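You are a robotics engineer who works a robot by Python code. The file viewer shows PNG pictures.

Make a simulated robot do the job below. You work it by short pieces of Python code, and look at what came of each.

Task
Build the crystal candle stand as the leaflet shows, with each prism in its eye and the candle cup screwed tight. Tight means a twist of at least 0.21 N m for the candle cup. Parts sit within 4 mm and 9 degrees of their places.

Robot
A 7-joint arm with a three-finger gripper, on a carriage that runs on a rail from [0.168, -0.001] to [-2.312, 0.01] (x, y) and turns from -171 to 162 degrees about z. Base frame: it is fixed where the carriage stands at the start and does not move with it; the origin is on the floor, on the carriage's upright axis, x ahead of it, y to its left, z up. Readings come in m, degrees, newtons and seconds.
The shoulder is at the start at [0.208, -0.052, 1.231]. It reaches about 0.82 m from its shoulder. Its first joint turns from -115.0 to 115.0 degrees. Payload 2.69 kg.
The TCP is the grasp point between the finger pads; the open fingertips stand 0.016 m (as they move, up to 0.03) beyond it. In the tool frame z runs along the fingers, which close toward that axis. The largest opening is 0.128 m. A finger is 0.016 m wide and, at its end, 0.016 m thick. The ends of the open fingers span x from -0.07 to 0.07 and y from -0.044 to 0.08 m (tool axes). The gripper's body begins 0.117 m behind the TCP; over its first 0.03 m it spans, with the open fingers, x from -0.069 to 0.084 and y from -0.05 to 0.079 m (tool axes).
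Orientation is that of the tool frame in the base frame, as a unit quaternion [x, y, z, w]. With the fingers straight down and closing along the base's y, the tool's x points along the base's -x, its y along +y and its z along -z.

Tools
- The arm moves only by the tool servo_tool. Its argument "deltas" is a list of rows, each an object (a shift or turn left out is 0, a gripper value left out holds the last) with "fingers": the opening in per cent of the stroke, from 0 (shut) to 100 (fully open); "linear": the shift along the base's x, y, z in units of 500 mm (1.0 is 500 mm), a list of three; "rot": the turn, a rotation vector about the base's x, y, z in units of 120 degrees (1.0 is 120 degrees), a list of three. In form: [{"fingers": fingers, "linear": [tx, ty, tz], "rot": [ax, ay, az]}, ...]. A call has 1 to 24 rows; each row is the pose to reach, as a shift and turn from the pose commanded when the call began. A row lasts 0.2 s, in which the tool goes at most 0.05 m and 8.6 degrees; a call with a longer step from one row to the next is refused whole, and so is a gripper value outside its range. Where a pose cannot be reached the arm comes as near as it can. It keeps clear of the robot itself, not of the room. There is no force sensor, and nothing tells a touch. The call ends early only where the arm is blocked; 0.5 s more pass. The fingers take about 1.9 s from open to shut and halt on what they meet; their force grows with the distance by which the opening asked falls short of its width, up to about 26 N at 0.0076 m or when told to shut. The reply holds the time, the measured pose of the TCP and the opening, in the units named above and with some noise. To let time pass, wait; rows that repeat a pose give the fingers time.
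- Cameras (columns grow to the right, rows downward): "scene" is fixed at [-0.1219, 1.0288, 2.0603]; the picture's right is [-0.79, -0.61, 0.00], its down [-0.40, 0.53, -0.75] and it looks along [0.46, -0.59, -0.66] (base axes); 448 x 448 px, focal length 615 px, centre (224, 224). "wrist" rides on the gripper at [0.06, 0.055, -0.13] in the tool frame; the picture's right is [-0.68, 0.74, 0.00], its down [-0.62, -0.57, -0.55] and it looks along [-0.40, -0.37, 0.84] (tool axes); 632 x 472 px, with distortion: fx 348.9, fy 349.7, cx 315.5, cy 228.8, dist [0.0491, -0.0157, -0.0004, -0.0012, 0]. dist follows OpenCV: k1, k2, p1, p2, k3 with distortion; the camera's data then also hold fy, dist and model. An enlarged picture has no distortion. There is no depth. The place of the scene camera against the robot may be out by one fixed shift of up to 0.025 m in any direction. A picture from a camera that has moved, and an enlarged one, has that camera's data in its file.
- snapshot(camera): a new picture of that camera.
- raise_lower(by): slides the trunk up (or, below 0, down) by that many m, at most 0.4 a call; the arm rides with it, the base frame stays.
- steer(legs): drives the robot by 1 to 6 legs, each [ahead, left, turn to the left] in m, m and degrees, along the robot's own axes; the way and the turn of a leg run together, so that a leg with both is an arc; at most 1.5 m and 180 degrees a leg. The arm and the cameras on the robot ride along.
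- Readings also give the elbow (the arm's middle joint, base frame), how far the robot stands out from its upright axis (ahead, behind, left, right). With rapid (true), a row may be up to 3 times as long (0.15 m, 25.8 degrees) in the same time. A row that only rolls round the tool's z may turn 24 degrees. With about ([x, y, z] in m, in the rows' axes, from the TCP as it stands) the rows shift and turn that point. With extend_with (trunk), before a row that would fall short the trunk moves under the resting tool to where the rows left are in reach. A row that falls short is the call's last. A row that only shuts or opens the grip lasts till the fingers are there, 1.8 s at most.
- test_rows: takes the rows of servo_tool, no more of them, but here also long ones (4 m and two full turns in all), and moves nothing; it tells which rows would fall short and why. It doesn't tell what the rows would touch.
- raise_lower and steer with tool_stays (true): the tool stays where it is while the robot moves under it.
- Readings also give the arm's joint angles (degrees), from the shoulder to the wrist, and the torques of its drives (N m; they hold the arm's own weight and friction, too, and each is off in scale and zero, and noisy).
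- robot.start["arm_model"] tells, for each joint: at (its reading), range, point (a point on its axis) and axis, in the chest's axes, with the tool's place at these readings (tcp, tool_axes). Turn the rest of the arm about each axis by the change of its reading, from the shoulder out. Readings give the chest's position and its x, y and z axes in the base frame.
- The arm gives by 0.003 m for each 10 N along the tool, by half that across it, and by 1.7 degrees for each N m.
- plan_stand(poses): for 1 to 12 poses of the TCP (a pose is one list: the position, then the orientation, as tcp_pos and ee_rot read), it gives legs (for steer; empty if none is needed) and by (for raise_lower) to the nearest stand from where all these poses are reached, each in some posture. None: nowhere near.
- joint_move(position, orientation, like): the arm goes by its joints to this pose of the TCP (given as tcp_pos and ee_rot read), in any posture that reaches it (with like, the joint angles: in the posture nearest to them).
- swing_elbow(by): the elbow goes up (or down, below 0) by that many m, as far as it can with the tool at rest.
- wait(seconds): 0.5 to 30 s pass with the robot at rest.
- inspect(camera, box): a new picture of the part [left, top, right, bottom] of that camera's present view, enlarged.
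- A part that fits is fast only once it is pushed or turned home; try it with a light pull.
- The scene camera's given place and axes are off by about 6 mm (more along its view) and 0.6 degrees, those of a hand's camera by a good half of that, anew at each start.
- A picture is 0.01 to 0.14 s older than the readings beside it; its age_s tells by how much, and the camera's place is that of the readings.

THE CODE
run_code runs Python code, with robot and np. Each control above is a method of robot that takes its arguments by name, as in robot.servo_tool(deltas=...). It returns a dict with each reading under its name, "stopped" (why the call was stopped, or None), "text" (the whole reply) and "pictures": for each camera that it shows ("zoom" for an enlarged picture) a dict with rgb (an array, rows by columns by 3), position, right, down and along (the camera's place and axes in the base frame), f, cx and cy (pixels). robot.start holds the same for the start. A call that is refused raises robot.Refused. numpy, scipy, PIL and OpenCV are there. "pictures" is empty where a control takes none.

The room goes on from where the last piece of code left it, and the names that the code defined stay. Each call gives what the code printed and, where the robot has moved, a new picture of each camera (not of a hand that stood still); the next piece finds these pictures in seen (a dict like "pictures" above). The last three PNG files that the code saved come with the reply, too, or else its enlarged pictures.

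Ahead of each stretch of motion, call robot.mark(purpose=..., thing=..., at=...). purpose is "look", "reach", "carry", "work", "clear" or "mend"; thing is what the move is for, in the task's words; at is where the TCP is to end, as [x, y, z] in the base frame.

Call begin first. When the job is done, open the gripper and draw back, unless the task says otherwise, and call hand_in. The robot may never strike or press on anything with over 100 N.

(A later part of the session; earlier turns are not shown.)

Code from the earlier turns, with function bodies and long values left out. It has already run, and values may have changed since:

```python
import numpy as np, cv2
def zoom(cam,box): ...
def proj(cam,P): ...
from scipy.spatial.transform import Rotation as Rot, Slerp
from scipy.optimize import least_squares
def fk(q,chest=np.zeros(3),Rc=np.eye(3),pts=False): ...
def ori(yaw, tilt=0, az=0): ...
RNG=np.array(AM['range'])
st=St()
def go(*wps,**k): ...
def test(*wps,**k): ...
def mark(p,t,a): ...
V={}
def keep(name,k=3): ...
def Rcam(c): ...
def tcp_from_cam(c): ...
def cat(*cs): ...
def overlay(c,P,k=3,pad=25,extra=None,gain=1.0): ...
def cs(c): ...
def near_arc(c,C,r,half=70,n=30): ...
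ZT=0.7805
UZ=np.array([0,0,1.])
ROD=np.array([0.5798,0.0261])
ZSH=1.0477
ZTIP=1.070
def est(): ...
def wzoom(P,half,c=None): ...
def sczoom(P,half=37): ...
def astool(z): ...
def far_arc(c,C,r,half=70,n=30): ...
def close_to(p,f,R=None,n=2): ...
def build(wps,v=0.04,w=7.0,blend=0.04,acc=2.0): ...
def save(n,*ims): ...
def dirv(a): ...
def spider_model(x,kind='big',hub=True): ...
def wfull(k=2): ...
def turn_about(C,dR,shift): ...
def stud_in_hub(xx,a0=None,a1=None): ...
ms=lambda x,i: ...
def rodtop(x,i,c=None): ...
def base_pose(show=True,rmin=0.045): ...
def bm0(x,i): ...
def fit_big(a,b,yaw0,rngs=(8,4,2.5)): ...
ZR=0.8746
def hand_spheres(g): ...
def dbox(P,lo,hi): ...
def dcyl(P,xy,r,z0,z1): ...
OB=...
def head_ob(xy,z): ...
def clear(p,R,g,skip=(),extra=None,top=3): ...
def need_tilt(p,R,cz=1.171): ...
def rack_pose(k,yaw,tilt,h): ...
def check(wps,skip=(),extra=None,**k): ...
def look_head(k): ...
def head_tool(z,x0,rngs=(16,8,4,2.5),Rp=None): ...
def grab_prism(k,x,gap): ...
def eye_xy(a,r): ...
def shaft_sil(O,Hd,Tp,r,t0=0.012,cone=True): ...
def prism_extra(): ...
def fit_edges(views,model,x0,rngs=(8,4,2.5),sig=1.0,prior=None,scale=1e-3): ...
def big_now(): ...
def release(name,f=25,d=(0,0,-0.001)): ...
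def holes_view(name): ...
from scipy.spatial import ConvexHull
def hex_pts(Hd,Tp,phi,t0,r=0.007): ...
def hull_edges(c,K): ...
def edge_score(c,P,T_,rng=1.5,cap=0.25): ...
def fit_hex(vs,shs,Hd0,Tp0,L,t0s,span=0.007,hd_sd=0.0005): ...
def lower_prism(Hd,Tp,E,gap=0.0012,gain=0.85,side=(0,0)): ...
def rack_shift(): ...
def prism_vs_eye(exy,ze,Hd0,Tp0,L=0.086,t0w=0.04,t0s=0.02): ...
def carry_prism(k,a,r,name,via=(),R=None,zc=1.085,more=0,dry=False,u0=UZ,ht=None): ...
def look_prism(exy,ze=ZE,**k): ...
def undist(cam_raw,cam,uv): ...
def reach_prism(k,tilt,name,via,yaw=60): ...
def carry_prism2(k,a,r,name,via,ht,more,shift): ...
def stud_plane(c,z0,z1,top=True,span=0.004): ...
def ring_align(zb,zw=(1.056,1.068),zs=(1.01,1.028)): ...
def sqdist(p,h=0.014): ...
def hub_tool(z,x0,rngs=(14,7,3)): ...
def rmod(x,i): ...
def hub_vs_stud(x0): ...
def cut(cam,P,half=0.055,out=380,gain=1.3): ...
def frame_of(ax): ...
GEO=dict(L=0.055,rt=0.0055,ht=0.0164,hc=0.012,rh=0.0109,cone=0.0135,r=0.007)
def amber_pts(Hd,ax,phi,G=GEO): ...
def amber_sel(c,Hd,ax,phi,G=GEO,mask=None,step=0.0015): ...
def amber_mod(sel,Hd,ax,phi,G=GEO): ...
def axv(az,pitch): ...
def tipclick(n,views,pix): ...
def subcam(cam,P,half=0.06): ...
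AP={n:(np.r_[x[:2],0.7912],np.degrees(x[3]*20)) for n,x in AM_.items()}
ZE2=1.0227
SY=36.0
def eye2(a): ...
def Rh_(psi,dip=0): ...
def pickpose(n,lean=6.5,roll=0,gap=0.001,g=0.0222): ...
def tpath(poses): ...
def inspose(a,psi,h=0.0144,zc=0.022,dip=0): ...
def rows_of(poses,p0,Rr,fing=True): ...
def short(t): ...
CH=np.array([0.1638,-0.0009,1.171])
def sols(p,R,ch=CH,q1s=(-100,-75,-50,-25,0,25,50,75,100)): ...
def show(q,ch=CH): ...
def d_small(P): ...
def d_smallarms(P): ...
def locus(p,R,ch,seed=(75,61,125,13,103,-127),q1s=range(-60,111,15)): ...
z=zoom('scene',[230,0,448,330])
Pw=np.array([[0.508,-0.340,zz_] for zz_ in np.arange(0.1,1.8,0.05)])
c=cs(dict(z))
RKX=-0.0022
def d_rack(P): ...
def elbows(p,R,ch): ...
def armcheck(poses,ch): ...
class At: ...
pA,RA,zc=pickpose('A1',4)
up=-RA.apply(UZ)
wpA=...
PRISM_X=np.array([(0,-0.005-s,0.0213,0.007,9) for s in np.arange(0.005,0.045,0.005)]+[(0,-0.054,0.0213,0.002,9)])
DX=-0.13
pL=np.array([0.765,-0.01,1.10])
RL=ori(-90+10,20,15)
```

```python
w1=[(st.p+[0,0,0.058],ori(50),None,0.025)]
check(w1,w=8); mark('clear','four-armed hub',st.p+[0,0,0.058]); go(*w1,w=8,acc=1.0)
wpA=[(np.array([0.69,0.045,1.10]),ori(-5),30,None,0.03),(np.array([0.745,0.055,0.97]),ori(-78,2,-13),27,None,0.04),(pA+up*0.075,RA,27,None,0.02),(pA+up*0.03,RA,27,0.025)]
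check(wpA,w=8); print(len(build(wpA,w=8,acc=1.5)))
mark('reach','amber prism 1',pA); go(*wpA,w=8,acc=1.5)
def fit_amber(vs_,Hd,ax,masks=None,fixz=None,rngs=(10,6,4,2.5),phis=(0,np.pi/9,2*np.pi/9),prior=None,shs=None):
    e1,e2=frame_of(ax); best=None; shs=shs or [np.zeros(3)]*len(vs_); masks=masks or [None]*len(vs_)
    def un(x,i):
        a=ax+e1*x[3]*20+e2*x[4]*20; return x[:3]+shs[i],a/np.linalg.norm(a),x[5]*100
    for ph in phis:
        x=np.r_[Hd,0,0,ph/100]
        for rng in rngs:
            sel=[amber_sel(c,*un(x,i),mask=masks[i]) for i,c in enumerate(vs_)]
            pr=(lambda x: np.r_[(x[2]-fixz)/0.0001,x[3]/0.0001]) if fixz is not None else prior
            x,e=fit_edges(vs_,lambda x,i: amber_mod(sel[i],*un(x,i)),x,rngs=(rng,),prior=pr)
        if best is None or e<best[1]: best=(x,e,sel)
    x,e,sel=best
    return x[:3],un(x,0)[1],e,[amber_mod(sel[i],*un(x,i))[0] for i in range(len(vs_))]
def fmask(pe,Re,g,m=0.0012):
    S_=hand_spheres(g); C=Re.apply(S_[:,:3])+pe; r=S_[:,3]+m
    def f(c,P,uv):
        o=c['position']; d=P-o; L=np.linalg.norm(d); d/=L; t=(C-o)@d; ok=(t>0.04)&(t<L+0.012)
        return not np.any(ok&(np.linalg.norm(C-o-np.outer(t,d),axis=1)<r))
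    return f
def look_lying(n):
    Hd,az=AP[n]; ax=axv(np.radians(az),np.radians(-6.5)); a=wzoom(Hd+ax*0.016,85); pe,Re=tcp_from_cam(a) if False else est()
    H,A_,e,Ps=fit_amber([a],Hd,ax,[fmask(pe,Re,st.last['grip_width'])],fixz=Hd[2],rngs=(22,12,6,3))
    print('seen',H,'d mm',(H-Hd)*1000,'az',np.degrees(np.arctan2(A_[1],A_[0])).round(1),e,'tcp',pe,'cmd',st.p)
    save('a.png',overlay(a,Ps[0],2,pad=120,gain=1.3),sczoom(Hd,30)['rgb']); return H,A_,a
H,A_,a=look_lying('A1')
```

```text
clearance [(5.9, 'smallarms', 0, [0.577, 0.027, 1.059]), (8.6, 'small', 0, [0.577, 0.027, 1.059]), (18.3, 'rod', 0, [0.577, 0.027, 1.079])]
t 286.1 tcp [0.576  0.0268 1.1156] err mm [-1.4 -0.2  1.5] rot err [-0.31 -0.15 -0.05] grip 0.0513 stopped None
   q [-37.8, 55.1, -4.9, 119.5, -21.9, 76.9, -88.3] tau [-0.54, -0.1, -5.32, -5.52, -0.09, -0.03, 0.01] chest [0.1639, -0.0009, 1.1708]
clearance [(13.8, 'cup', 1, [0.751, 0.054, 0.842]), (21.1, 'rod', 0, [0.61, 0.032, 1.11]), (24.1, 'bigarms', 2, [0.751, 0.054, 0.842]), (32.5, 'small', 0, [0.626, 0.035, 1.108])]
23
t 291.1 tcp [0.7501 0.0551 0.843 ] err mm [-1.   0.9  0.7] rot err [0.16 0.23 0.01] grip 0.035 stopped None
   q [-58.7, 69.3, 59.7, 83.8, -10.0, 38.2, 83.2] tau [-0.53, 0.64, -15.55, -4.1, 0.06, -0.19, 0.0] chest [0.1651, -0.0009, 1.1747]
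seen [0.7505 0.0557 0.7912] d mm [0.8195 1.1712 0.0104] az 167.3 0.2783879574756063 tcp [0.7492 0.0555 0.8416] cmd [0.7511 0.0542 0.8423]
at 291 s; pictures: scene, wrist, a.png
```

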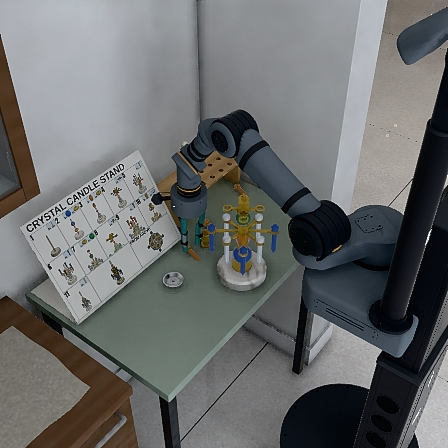

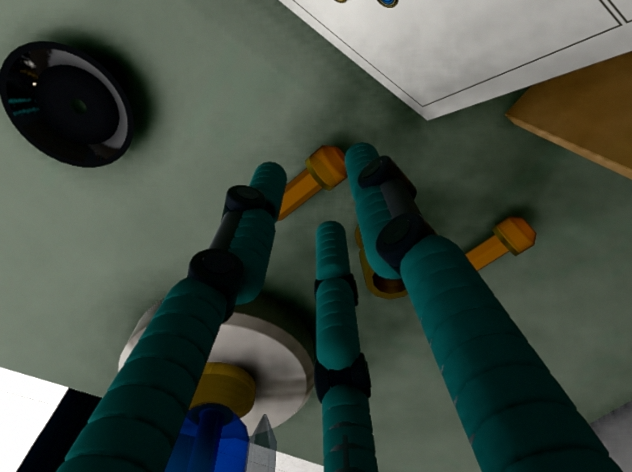

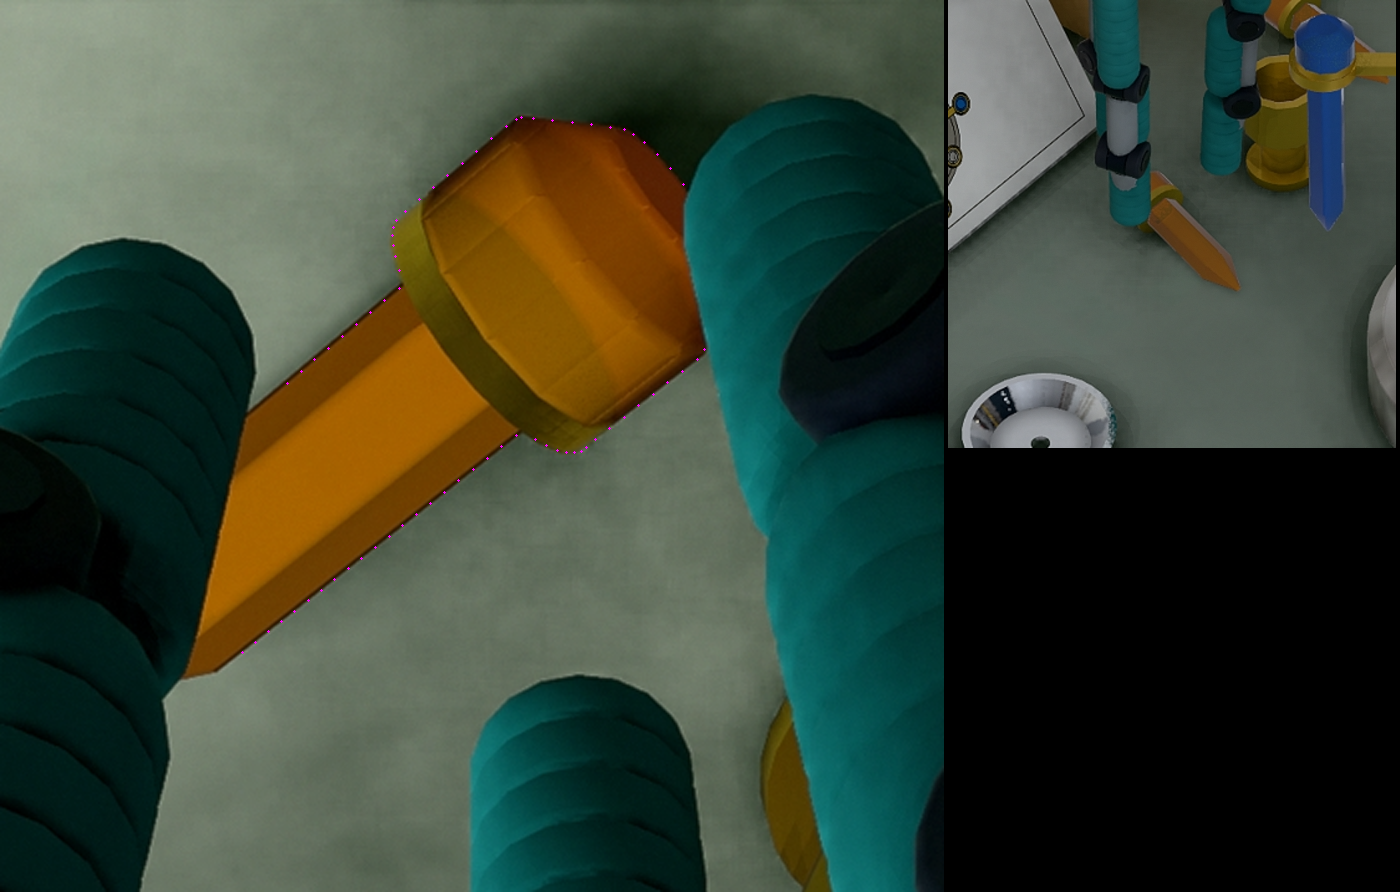

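```python
keep('s8'); V['pan8']=wzoom([0.7102,0.1732,0.788],90)
def in_tool(a,P,vec=False):
    t=astool(a); Rr=Rcam(t)*Rcam(a).inv()
    return Rr.apply(P) if vec else Rr.apply(np.array(P)-a['position'])+t['position']
Ht=in_tool(a,H); print(Ht*1000,in_tool(a,A_,True))
d=st.R.apply(Ht-[0,-0.005,zc]); print(d*1000, st.p+d, pA)
pG=st.p+d; pG[2]=(pG[2]+pA[2])/2
go((pG+up*0.008,None,None,0.012),(pG,None,None,0.006),blend=0.002,acc=1.0)
H,A_,a=look_lying('A1'); Ht=in_tool(a,H); print(Ht*1000,in_tool(a,A_,True))
```

```text
s8 cam in tool [ 0.0605  0.053  -0.1272] 7.1 s
[ 0.1907 -0.8495 49.0322] [-0.0058 -0.9987  0.0503]
[  5.9914  -1.1966 -27.8303] [0.7571 0.053  0.8144] [0.7531 0.0537 0.8123]
t 292.6 tcp [0.7559 0.0519 0.8132] err mm [-1.2 -1.1 -0.2] rot err [0.16 0.23 0.08] grip 0.035 stopped None
   q [-56.9, 67.5, 64.7, 80.7, -9.4, 35.8, 83.8] tau [-0.57, 0.92, -15.74, -4.45, 0.09, -0.24, 0.01] chest [0.1653, -0.0009, 1.1746]
seen [0.7502 0.0556 0.7912] d mm [0.4947 1.0745 0.0251] az 167.4 0.3613219927096805 tcp [0.7558 0.0523 0.8124] cmd [0.7571 0.053  0.8134]
[ 1.6814 -7.3063 19.9566] [-0.0078 -0.9987  0.0497]
at 293 s; pictures: scene, wrist, a.png
```

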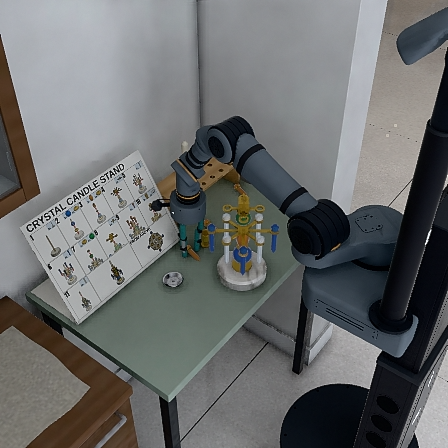

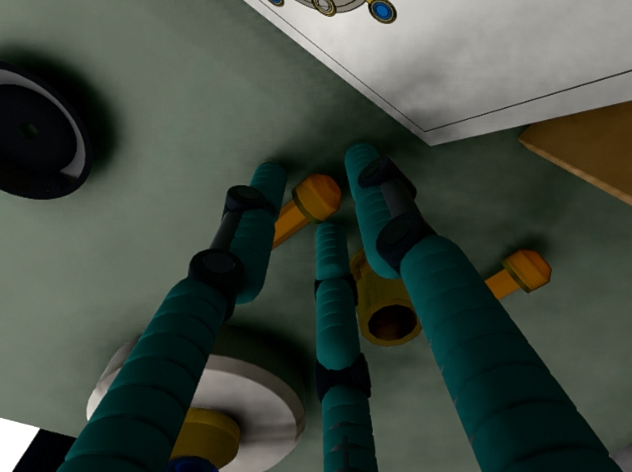

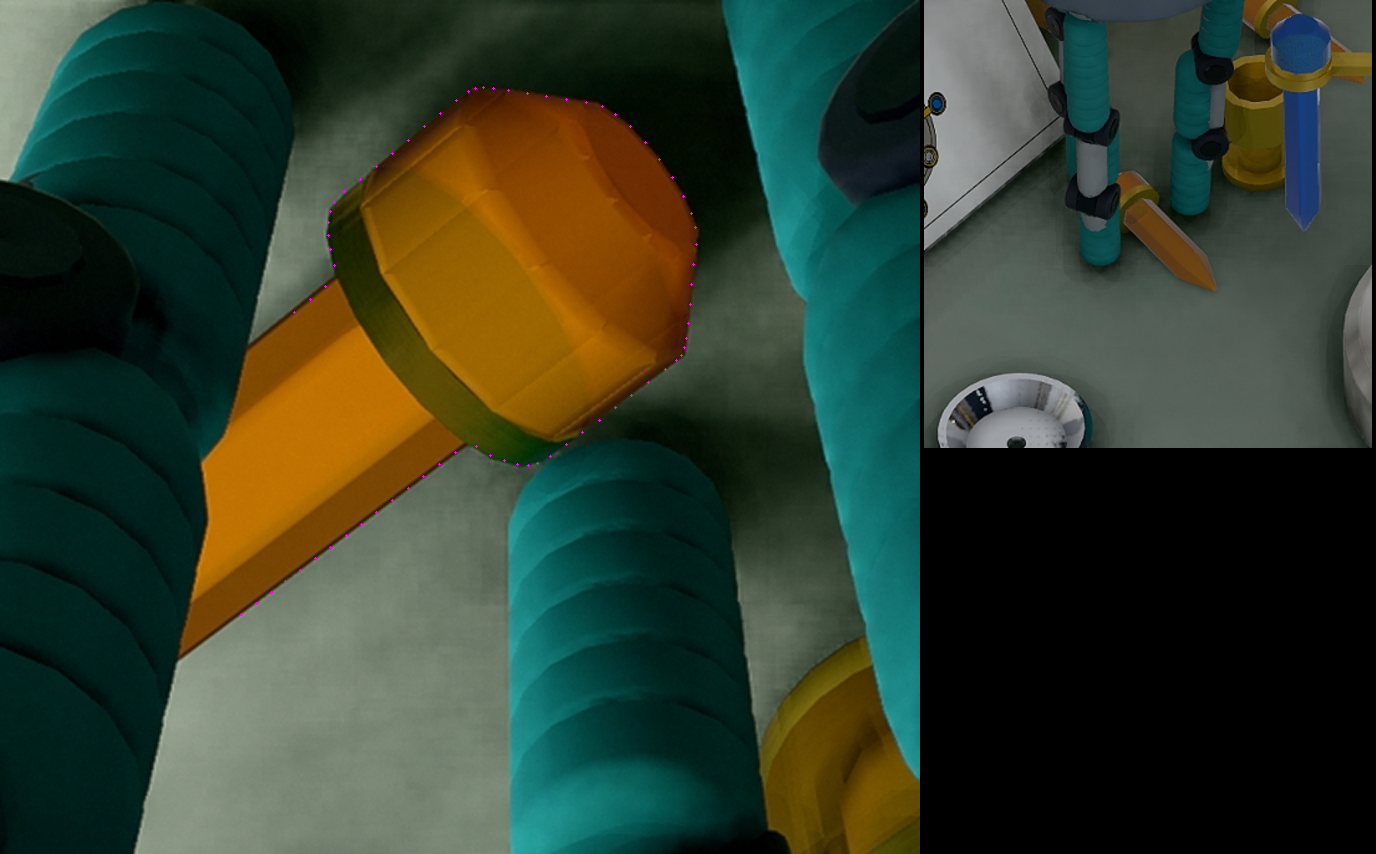

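```python
d=st.R.apply([0.0013,-0.0020,0]); d[2]=0
close_to(st.p+d,12,n=2)
def held(H0=(0,-0.005,0.0205),A0=(0,-1,0),rngs=(20,12,6,3,2.5),show='a.png'):
    pe,Re=est(); H0=np.array(H0,float); A0=np.array(A0,float); A0/=np.linalg.norm(A0)
    a=wzoom(pe+Re.apply(H0+A0*0.014),80); t=dict(astool(a)); t['rgb']=a['rgb']
    H,A_,e,Ps=fit_amber([t],H0,A0,[fmask(np.zeros(3),Rot.identity(),st.last['grip_width'])],rngs=rngs)
    print('in tool',(H*1000).round(2),'axis',A_.round(3),round(e,2))
    if show: save(show,overlay(t,Ps[0],2,pad=100,gain=1.3),sczoom(pe+Re.apply(H),30)['rgb'])
    return H,A_
Ht,At_=held(A0=(0,-1,0.05))
```

```text
t 293.9 tcp [0.7548 0.0551 0.8132] err mm [-0.6  0.4 -0.2] rot err [0.16 0.23 0.08] grip 0.0235 stopped None
   q [-57.4, 67.8, 64.5, 81.2, -9.3, 35.5, 84.1] tau [-0.14, 0.43, -15.79, -3.97, -0.01, -0.16, 0.01] chest [0.1654, -0.0009, 1.1747]
in tool [ 2.09 -4.14 19.67] axis [ 0.101 -0.994  0.041] 0.16
at 294 s; pictures: scene, wrist, a.png
```

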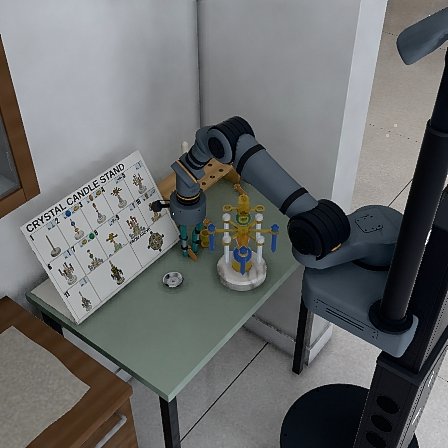

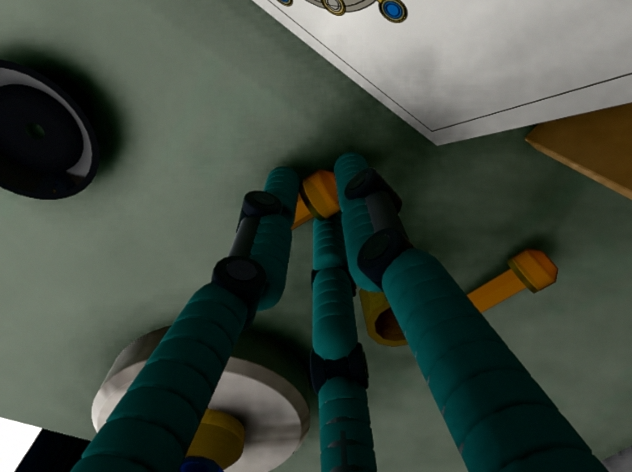

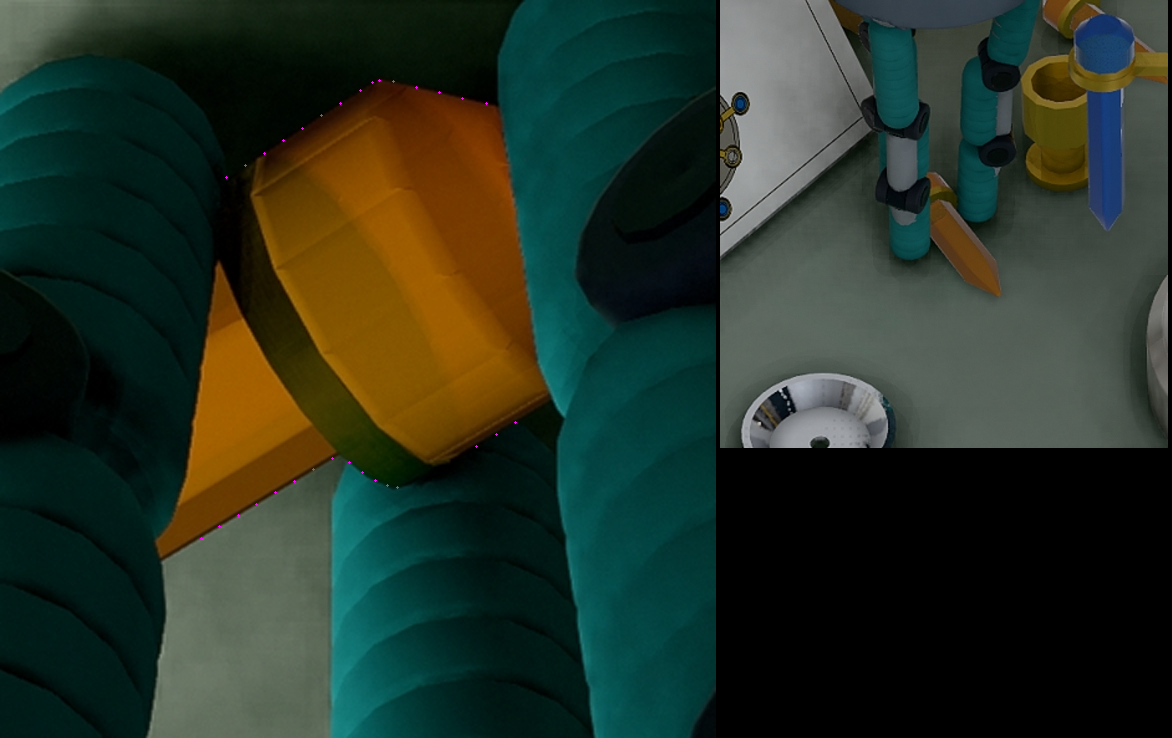

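```python
mark('carry','amber prism 1',inspose(216,50)[0])
go((st.p+[0.002,0,0.035],None,None,0.015),acc=1.0)
def held2(H0,A0,rngs=(12,6,3,2.5),sh=None):
    """wrist and scene together; the scene picture gets its own shift"""
    pe,Re=est(); H0=np.array(H0,float); A0=np.array(A0,float)
    a=wzoom(pe+Re.apply(H0+A0*0.014),80); t=dict(astool(a)); t['rgb']=a['rgb']
    b=sczoom(pe+Re.apply(H0+A0*0.018),25); tb=dict(b); Ri=Re.inv()
    tb['position']=Ri.apply(b['position']-pe)
    for k_ in ('right','down','along'): tb[k_]=Ri.apply(b[k_])
    fm=fmask(np.zeros(3),Rot.identity(),st.last['grip_width']); vs_=[t,tb]; e1,e2=frame_of(A0); best=None
    def un(x,i):
        a_=A0+e1*x[3]*20+e2*x[4]*20; return x[:3]+(x[6:9] if i else 0),a_/np.linalg.norm(a_),x[5]*100
    s0=np.zeros(3)
    sl=amber_sel(tb,H0,A0,0,mask=fm); Pm,Tm=amber_mod(sl,H0,A0,0)
    _,du,dv=max((edge_score(tb,Pm+tb['right']*du+tb['down']*dv,Tm,2.0,0.4),du,dv) for du in np.arange(-0.005,0.0051,0.0005) for dv in np.arange(-0.005,0.0051,0.0005)); s0=tb['right']*du+tb['down']*dv
    for ph in (0,np.pi/9,2*np.pi/9):
        x=np.r_[H0,0,0,ph/100,s0]
        for rng in rngs:
            sel=[amber_sel(c,*un(x,i),mask=fm) for i,c in enumerate(vs_)]
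            x,e=fit_edges(vs_,lambda x,i: amber_mod(sel[i],*un(x,i)),x,rngs=(rng if rng<7 else 7,),prior=lambda x:x[6:9]/0.003)
        if best is None or e<best[1]: best=(x,e,sel)
    x,e,sel=best; H,A_,_=un(x,0)
    print('in tool',(H*1000).round(2),'axis',A_.round(3),'scene shift (base)',(Re.apply(x[6:9])*1000).round(1),round(e,2))
    save('a.png',*[overlay(vs_[i],amber_mod(sel[i],*un(x,i))[0],2+i,pad=70,gain=1.3) for i in (0,1)])
    return H,A_,Re.apply(x[6:9])
Ht,At_,ssh=held2(Ht,At_)
```

```text
t 295.0 tcp [0.7558 0.0557 0.849 ] err mm [-1.6  1.   0.6] rot err [0.16 0.23 0.08] grip 0.0235 stopped None
   q [-57.3, 67.5, 59.3, 83.0, -10.4, 39.5, 83.2] tau [0.38, -0.07, -15.89, -4.7, -0.11, -0.14, -0.08] chest [0.1654, -0.0009, 1.1746]
in tool [ 2.2  -4.2  19.39] axis [ 0.122 -0.993  0.008] scene shift (base) [-2.7 -0.6 -2.3] 0.23
at 295 s; pictures: scene, wrist, a.png
```

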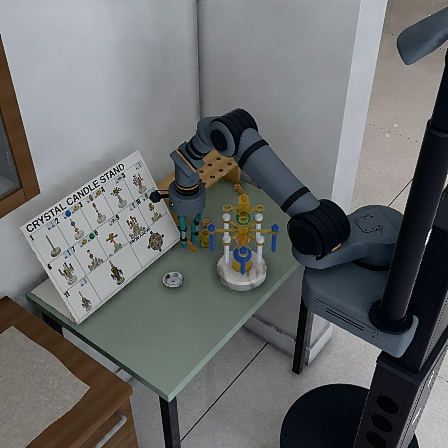

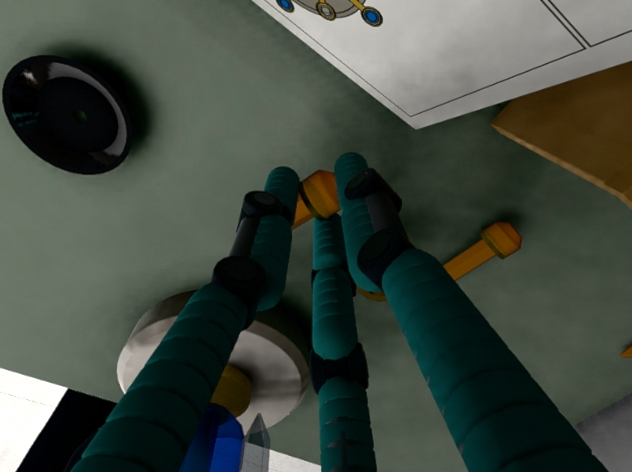

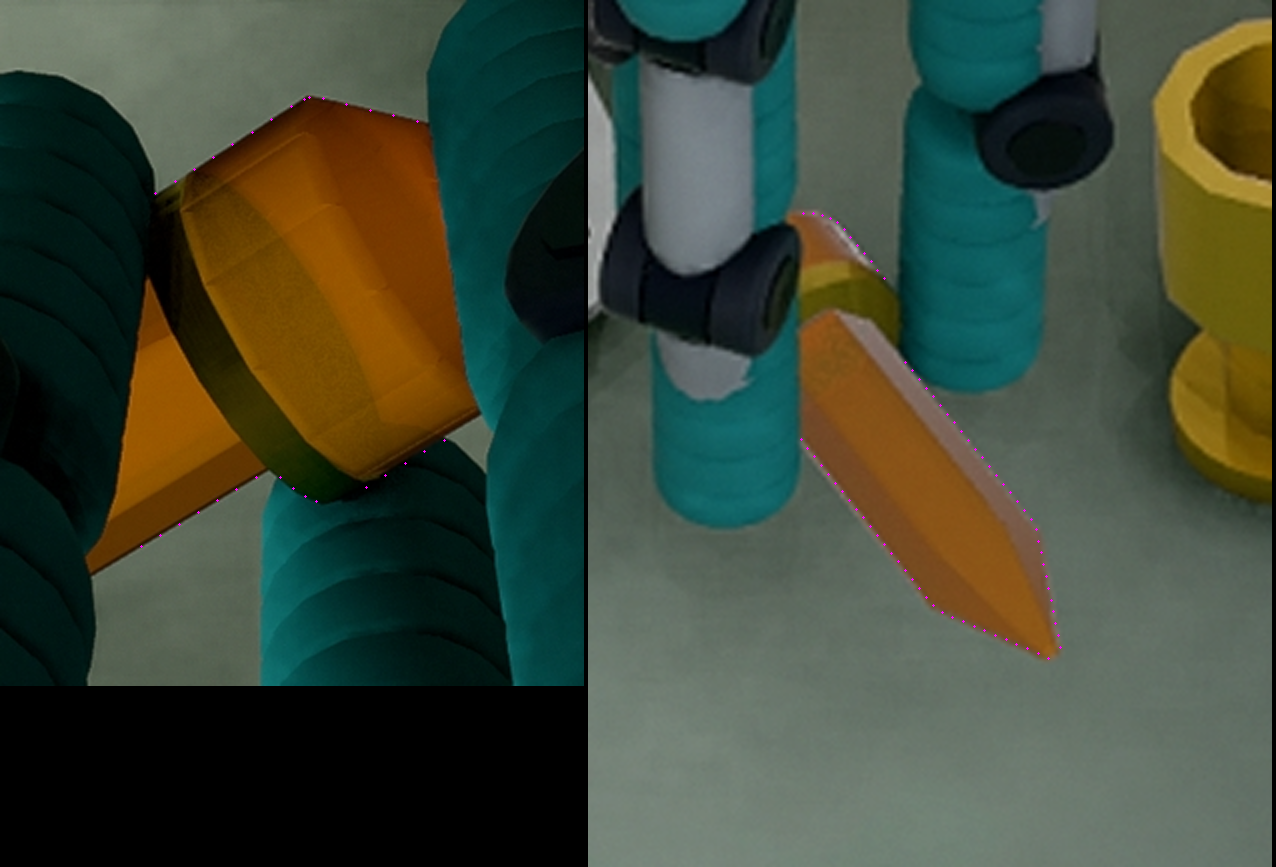

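```python
def inspose2(a,psi,h,Ht,At_,R=None):
    R=R or Rh_(psi); R=Rot.align_vectors([-UZ],[R.apply(At_)])[0]*R
    return np.r_[eye2(a),ZE2+h]-R.apply(Ht),R
def prism_x(Ht,At_): return np.array([(*(Ht+At_*s),0.007,9) for s in np.arange(0.005,0.04,0.005)]+[(*(Ht+At_*0.049),0.0015,9)])
PX=prism_x(Ht,At_)
for h in (0.0144,0.016):
    p,R=inspose2(216,50,h,Ht,At_); print(h,clear(p,R,0.0235),clear(p,R,0.031))
wl=[(st.p+[0.006,0,0.115],RA,None,None,0.05),(pL,RL)]
check(wl,extra=PX); r=test(*wl)
go(*wl)
r=robot.steer(legs=[[DX,0,0]]); print(r['text'])
st.p=st.p+[DX,0,0]; st.last=r
```

```text
0.0144 [(-1.1, 'smallarms', 0), (13.8, 'stack', 0), (14.2, 'small', 0)] [(-1.2, 'smallarms', 0), (13.3, 'stack', 0), (13.7, 'small', 0)]
0.016 [(0.5, 'smallarms', 0), (14.2, 'small', 0), (14.8, 'stack', 0)] [(-0.1, 'smallarms', 0), (13.7, 'small', 0), (14.3, 'stack', 0)]
clearance [(25.1, 'cup', 0, [0.758, 0.055, 0.858]), (39.8, 'bigarms', 2, [0.758, 0.055, 0.858]), (55.0, 'E0', 9, [0.763, 0.049, 0.964]), (79.1, 'E315', 9, [0.764, 0.022, 1.033])]
every row is in reach
t 297.4 tcp [ 0.7648 -0.0109  1.1001] err mm [-0.2 -0.9  0.1] rot err [ 0.09 -0.01  0.15] grip 0.0231 stopped None
   q [-48.6, 73.1, 24.1, 88.5, -0.9, 61.9, 31.3] tau [0.28, 0.05, -12.17, -6.42, 0.36, -0.2, -0.01] chest [0.1656, -0.0012, 1.1745]
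t: 299.2
tcp_pos: [0.6311, -0.0099, 1.1003]
ee_rot: [0.633, 0.755, 0.142, 0.097]
grip_width: 0.0235
joint angles: [-48.7, 73.0, 24.1, 88.5, -1.0, 61.8, 31.5]
joint torques: [0.41, -0.03, -12.31, -6.32, 0.35, -0.17, -0.02]
elbow: [0.331, 0.0573, 1.419]
trunk travel left (down, up): [-0.791, 0.199]
robot x, y, heading: [0.0295, -0.0002, 0.7]
stands out: [0.636, 2.554, 0.225, 0.218]
chest position: [0.0308, -0.0021, 1.1748]
chest axes: [[1.0, 0.0078, -0.0005], [-0.0078, 1.0, 0.0001], [0.0005, -0.0001, 1.0]]
at 299 s; pictures: scene, wrist
```

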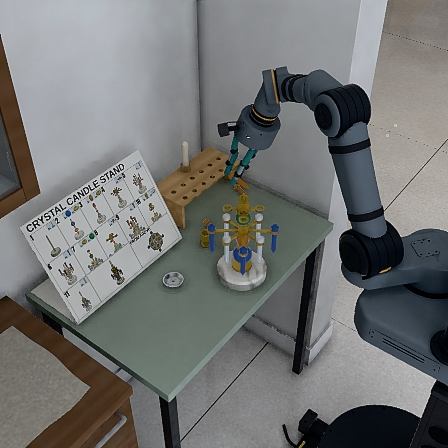

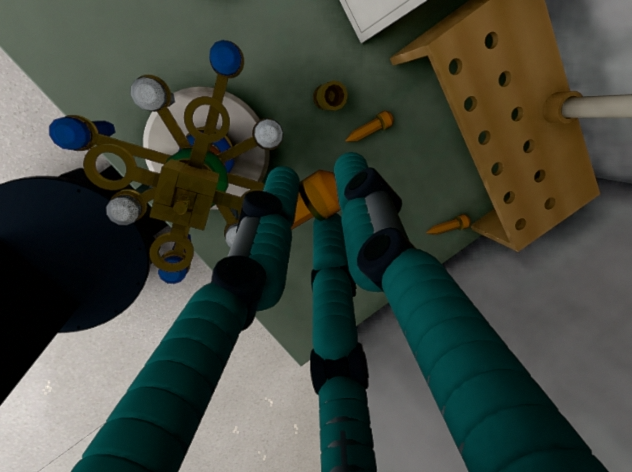

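```python
st.p=pL+[-0.1343,0,0]; CH=np.array([0.0308,-0.0015,1.175])
def stand_shift(show='b.png',maskf=True):
    pe,Re=est(); a=wzoom([*ROD,1.025],110); fm=fmask(pe,Re,st.last['grip_width'])
    x0=[0.5794,0.0259,1.0177,np.radians(SY)/100,0,0]; P0,T0=spider_model(x0,'small')
    uv=proj(a,P0); ok=np.array([fm(a,P,u) for P,u in zip(P0,uv)]); P0,T0=P0[ok],T0[ok]
    _,du,dv=max((edge_score(a,P0+a['right']*du+a['down']*dv,T0,2.5,0.4),du,dv) for du in np.arange(-0.006,0.0061,0.0005) for dv in np.arange(-0.006,0.0061,0.0005))
    x,e=fit_edges([a],lambda x,i:(P0+x,T0),a['right']*du+a['down']*dv,rngs=(6,4,2.5),prior=lambda x:x/0.003)
    print('stand seen shifted by mm',(x*1000).round(2),round(e,2)); 
    if show: save(show,overlay(a,P0+x,2,gain=1.3))
    return x,a
sh,a=stand_shift(); keep('s9')
pI,RI=inspose2(216,50,0.0565,Ht,At_)
w2=[(np.array([0.59,-0.04,1.12]),Rh_(35,35),None,None,0.03),(pI+[0,0,0.015],RI,None,None,0.005),(pI,RI,None,0.012)]
check(w2,extra=PX); armcheck(build(w2),CH); r=test(*w2)
```

```text
stand seen shifted by mm [1.1  2.11 0.45] 0.27
s9 cam in tool [ 0.0624  0.0557 -0.1286] 14.5 s
clearance [(6.0, 'smallarms', 9, [0.535, -0.014, 1.084]), (21.0, 'small', 9, [0.535, -0.014, 1.084]), (28.7, 'rod', 9, [0.629, -0.011, 1.101])]
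worst elbow-wall mm [309, 315, 322, 328, 332, 332, 325, 308, 278, 248, 206, 164, 136, 130, 128]
every row is in reach
at 299 s; pictures: scene, wrist, b.png
```

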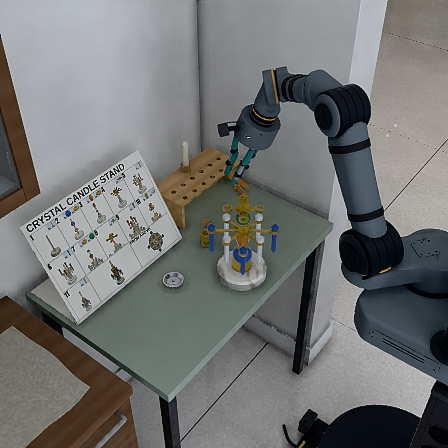

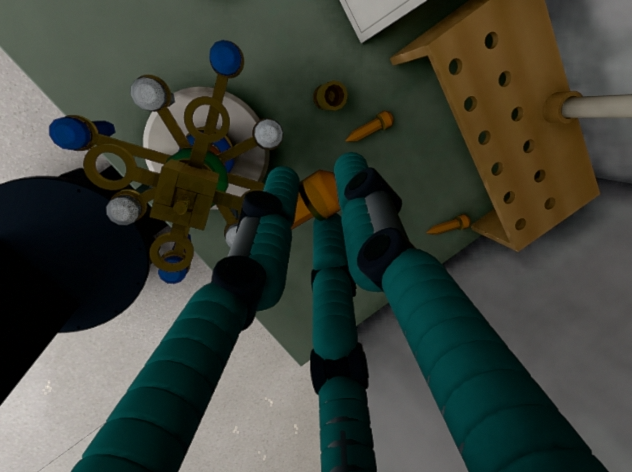

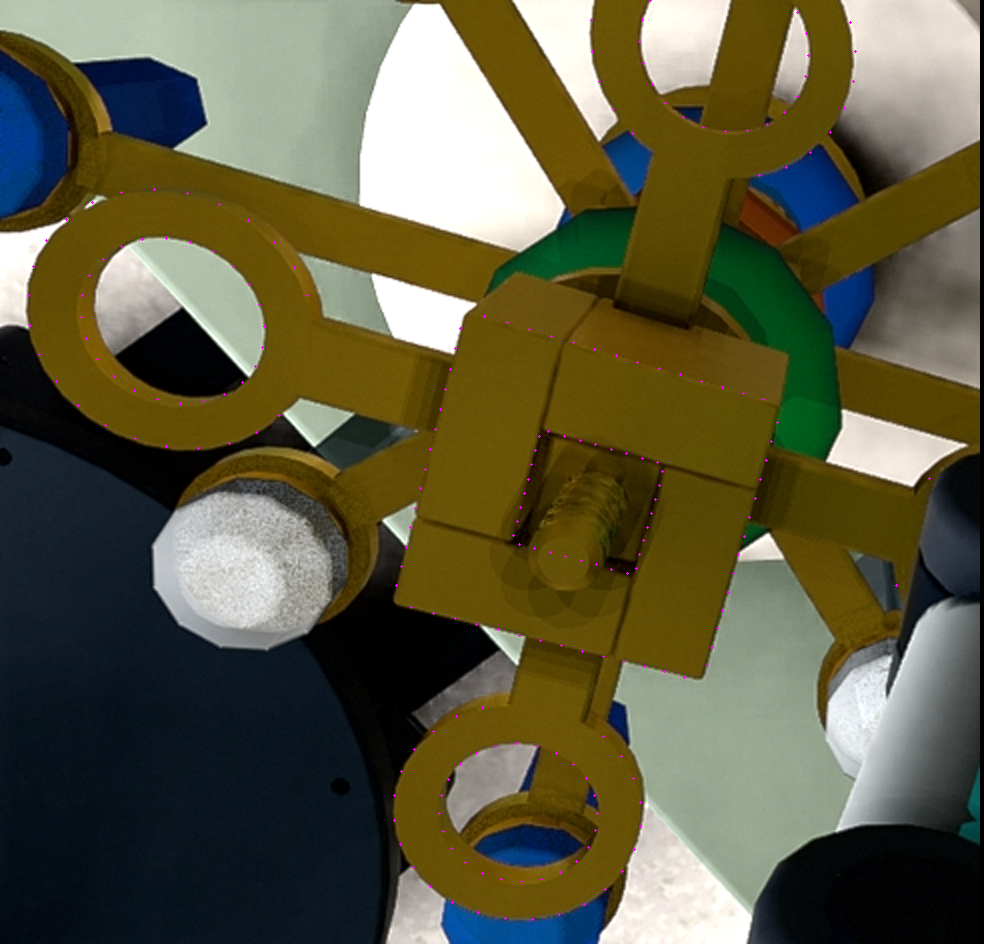

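```python
pI,RI=inspose2(216,50,0.0585,Ht,At_); pI=pI+[0.0005,0.001,0]
w2=[(np.array([0.59,-0.04,1.123]),Rh_(35,35),None,None,0.03),(pI+[0,0,0.015],RI,None,None,0.005),(pI,RI,None,0.012)]
r=go(*w2,w=6); print(r['elbow'])
Ht,At_,ssh=held2(Ht,At_)
b=sczoom([*eye2(216),1.04],37); w=wfull(2); save('b.png',w['rgb'],b['rgb'])
```

```text
t 303.0 tcp [ 0.5351 -0.0125  1.0866] err mm [-0.1  1.   0.8] rot err [-0.07  0.03 -0.03] grip 0.0235 stopped None
   q [-47.7, 113.3, 58.2, 100.7, 24.4, 121.5, -119.6] tau [-0.2, 0.78, -13.33, -1.79, 0.71, 1.53, -0.02] chest [0.0312, -0.0001, 1.1743]
[0.3044, -0.1224, 1.2934]
in tool [ 2.43 -4.02 19.  ] axis [ 0.125 -0.992  0.007] scene shift (base) [1.6 1.9 0.7] 0.19
at 303 s; pictures: scene, wrist, a.png, b.png
```

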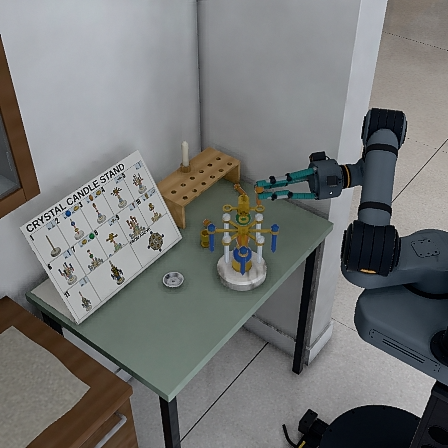

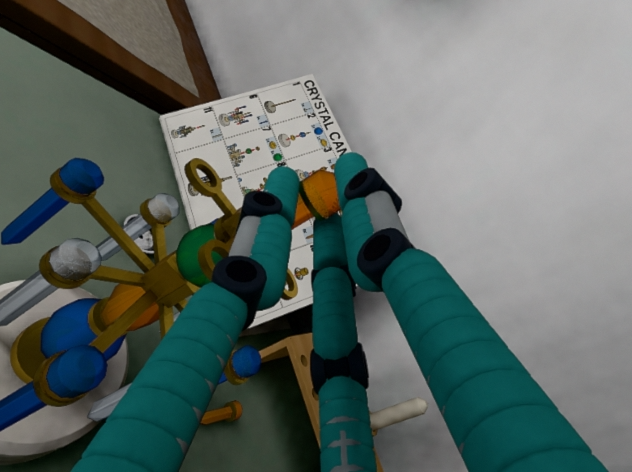

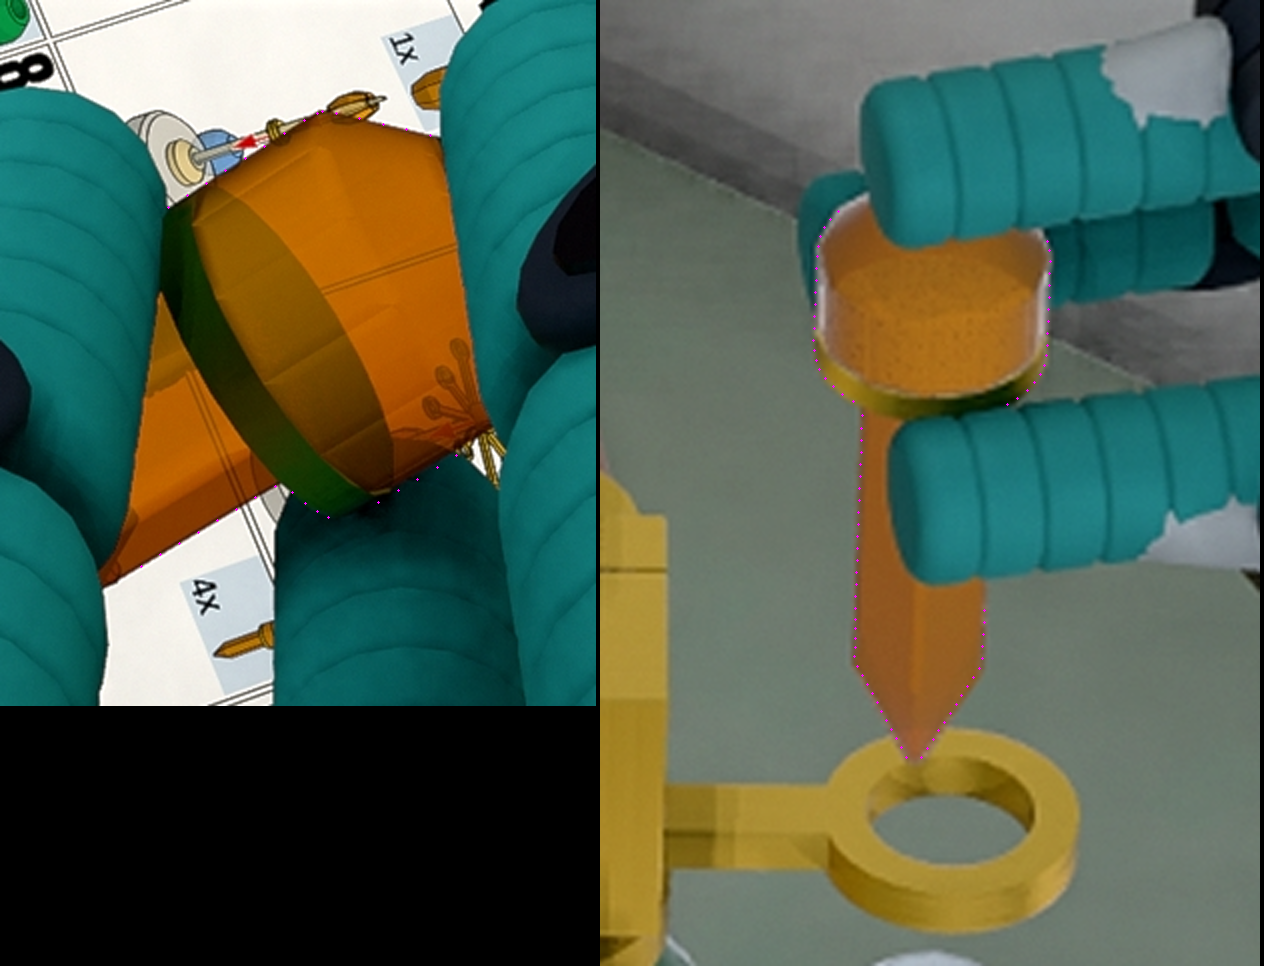

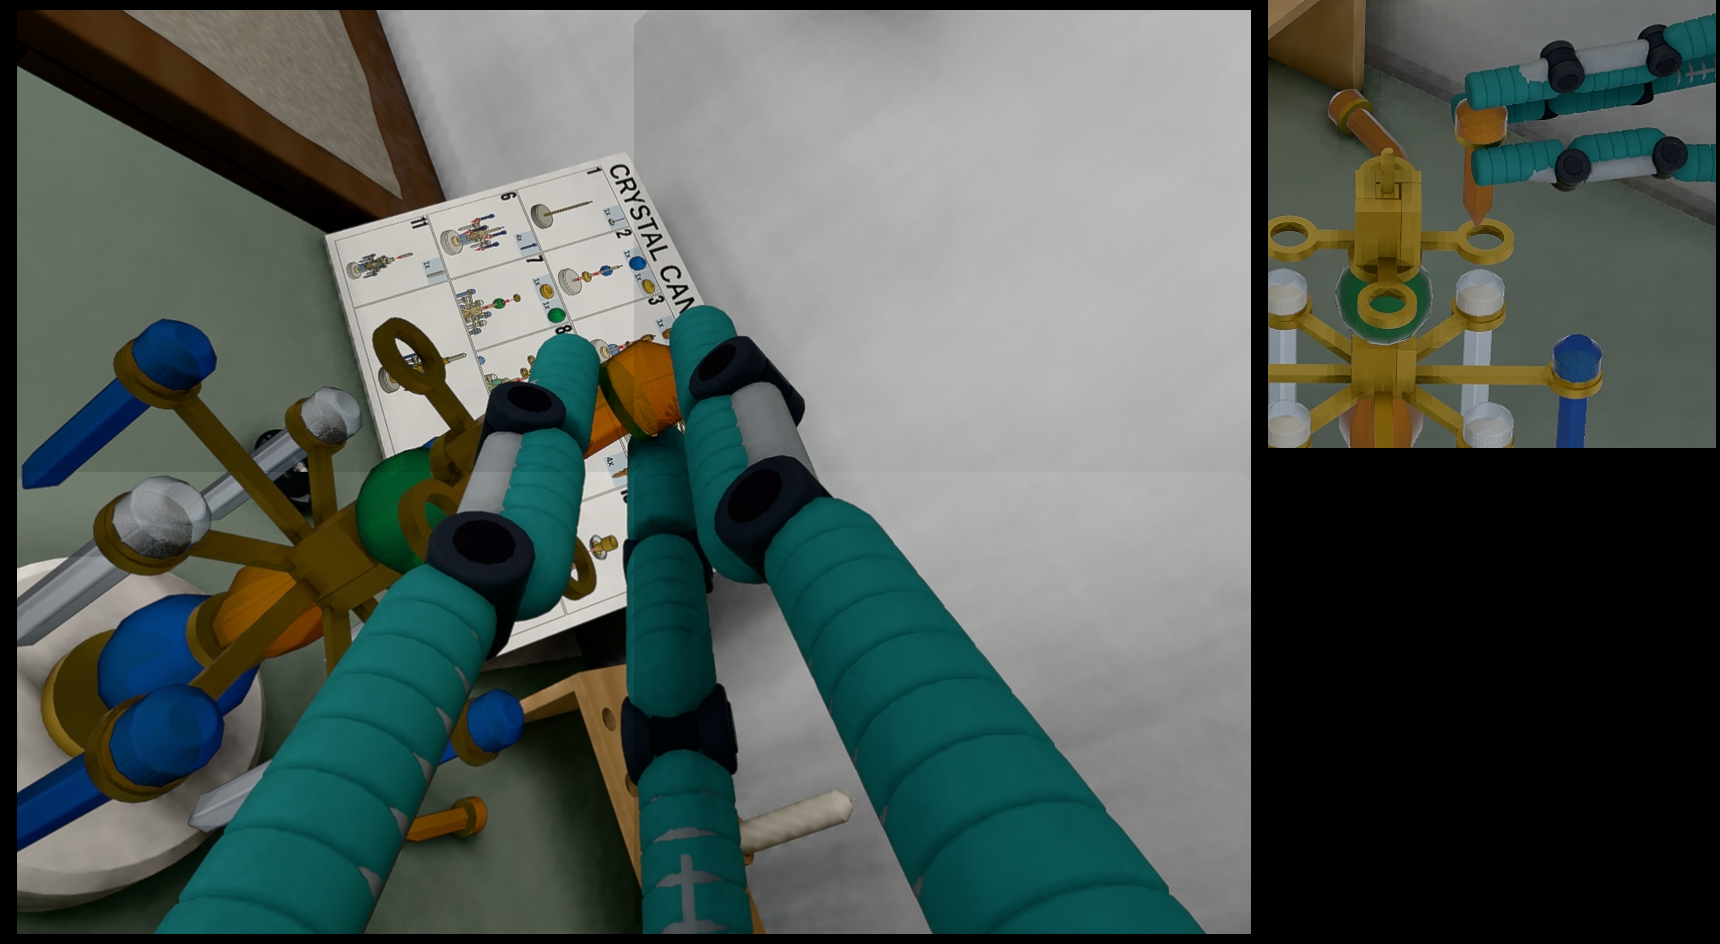

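```python
SM0=np.array([0.579,0.0257,1.0177])
def small_edges(c,fm,done=(),hub=True):
    out=[]
    for a_ in (36,126,216,306):
        if a_ in done: continue
        E_=SM0+dirv(a_)*0.042; top=c['position'][2]>E_[2]+0.005; zt,zb_=(0.005,0) if top else (0,0.005)
        out+=[near_arc(c,E_+UZ*zt,0.008,80,16),far_arc(c,E_+UZ*zt,0.0125,85,20),near_arc(c,E_+UZ*zb_,0.0125,80,20),far_arc(c,E_+UZ*zb_,0.008,30,5)]
    P,T_=cat(*out)
    Q=Rot.from_euler('z',-SY,degrees=True).apply(P-SM0); ok=~((np.minimum(abs(Q[:,0]),abs(Q[:,1]))<0.005)&(np.hypot(Q[:,0],Q[:,1])<0.032))
    P,T_=P[ok],T_[ok]
    def vis(p):
        d=c['position']-p; d/=np.linalg.norm(d); S_=p+np.outer(np.arange(0.004,0.07,0.002),d)
        return d_small(S_).min()>0.001 and all(dcyl(S_,eye2(k),0.012,0.97,1.04).min()>0 for k in done)
    uv=proj(c,P); h,w=c['rgb'].shape[:2]
    ok=np.array([fm(c,p,u) and vis(p) and 8<u[0]<w-8 and 8<u[1]<h-8 for p,u in zip(P,uv)]); return P[ok],T_[ok]
def amber_vs_eye(a_eye,Ht,At_,done=(),half=120):
    pe,Re=est(); g=st.last['grip_width']; E_=SM0+dirv(a_eye)*0.042+UZ*0.005
    H0=pe+Re.apply(Ht); A0=Re.apply(At_)
    a=wzoom((H0+np.r_[ROD,1.02])/2,half); b=sczoom((H0+E_)/2*0.6+0.4*np.r_[ROD,1.04],37); vs_=[a,b]
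    t=astool(a); Rw=Rcam(a)*Rcam(t).inv(); pw=a['position']-Rw.apply(t['position'])
    fms=[fmask(pw,Rw,g),fmask(pe,Re,g,0.003)]
    def both(i):
        def f(c,P,uv):
            d=c['position']-P; d/=np.linalg.norm(d); S_=P+np.outer(np.arange(0.002,0.07,0.002),d)
            return fms[i](c,P,uv) and d_small(S_).min()>0.001 and d_smallarms(S_).min()>0.0003
        return f
    SE=[]; shs=[]
    for i,c in enumerate(vs_):
        P0,T0=small_edges(c,fms[i],done)
        hull=proj(c,np.vstack(amber_pts(H0,A0,0))); hull=hull[ConvexHull(hull).vertices].astype(np.float32)
        ok=np.array([cv2.pointPolygonTest(hull,(float(u),float(v)),True)<-6 for u,v in proj(c,P0)]); P0,T0=P0[ok],T0[ok]
        rg=0.007 if i==0 else 0.0015
        _,du,dv=max((edge_score(c,P0+c['right']*du+c['down']*dv,T0,2.0,0.3),du,dv) for du in np.arange(-rg,rg+1e-5,0.0005) for dv in np.arange(-rg,rg+1e-5,0.0005))
        x,e=fit_edges([c],lambda x,i:(P0+x,T0),c['right']*du+c['down']*dv,rngs=(4,2.5),prior=lambda x:np.r_[x/0.004,(x@c['along'])/(0.003 if i==0 else 0.0001)]); SE.append((P0,T0)); shs.append(x); print('  stand shift',i,(x*1000).round(2),round(e,2),len(P0))
    Hw=pw+Rw.apply(Ht)-shs[0]; A0=Rw.apply(At_); print('  wrist alone: head-eye',((Hw-E_)*1000).round(2))
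    e1,e2=frame_of(A0); best=None
    def un(x,i):
        a_=A0+e1*x[3]*20+e2*x[4]*20; return x[:3]+(x[6:9] if i==0 else shs[1]),a_/np.linalg.norm(a_),x[5]*100
    sl=amber_sel(b,Hw,A0,0,mask=both(1)); Pm,Tm=amber_mod(sl,Hw+shs[1],A0,0)
    _,du,dv=max((edge_score(b,Pm+b['right']*du+b['down']*dv,Tm,2.0,0.4),du,dv) for du in np.arange(-0.004,0.0041,0.0004) for dv in np.arange(-0.004,0.0041,0.0004)); s0=b['right']*du+b['down']*dv
    al=(Hw-a['position'])/np.linalg.norm(Hw-a['position']); k_=np.linalg.lstsq(np.array([[al@b['right']],[al@b['down']]]),[du,dv],rcond=None)[0][0]; s0=(s0+al*k_)/2
    for ph in (0,np.pi/9,2*np.pi/9):
        x=np.r_[Hw+s0,0,0,ph/100,shs[0]]
        for rng in (7,5,3,2.5):
            sel=[amber_sel(c,*un(x,i),mask=both(i)) for i,c in enumerate(vs_)]
            x,e=fit_edges(vs_,lambda x,i: cat(amber_mod(sel[i],*un(x,i)),(SE[i][0]+(x[6:9] if i==0 else shs[1]),SE[i][1])),x,rngs=(rng,),prior=lambda x:x[6:9]/0.005)
        if best is None or e<best[1]: best=(x,e,sel)
    x,e,sel=best; Hd=x[:3]; A_=un(x,0)[1]; Tp=Hd+A_*GEO['L']
    print('head-eye',((Hd-E_)*1000).round(2),'tip-eye',((Tp-E_)*1000).round(2),'wrist shift',(x[6:9]*1000).round(2),round(e,2))
    save('a.png',*[overlay(vs_[i],np.vstack([amber_mod(sel[i],*un(x,i))[0],SE[i][0]+(x[6:9] if i==0 else shs[1])]),2+i,pad=30,gain=1.3) for i in (0,1)])
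    return Hd,Tp,E_
Hd,Tp,E=amber_vs_eye(216,Ht,At_)
```

```text
stand shift 0 [-1.    0.61 -1.8 ] 0.17 118
  stand shift 1 [-0.04 -0.11  0.07] 0.19 180
  wrist alone: head-eye [ 0.8   1.96 58.85]
head-eye [ 2.76  3.11 58.03] tip-eye [2.27 3.08 7.54] wrist shift [-1.2   0.47 -1.66] 0.2
at 303 s; pictures: a.png
```

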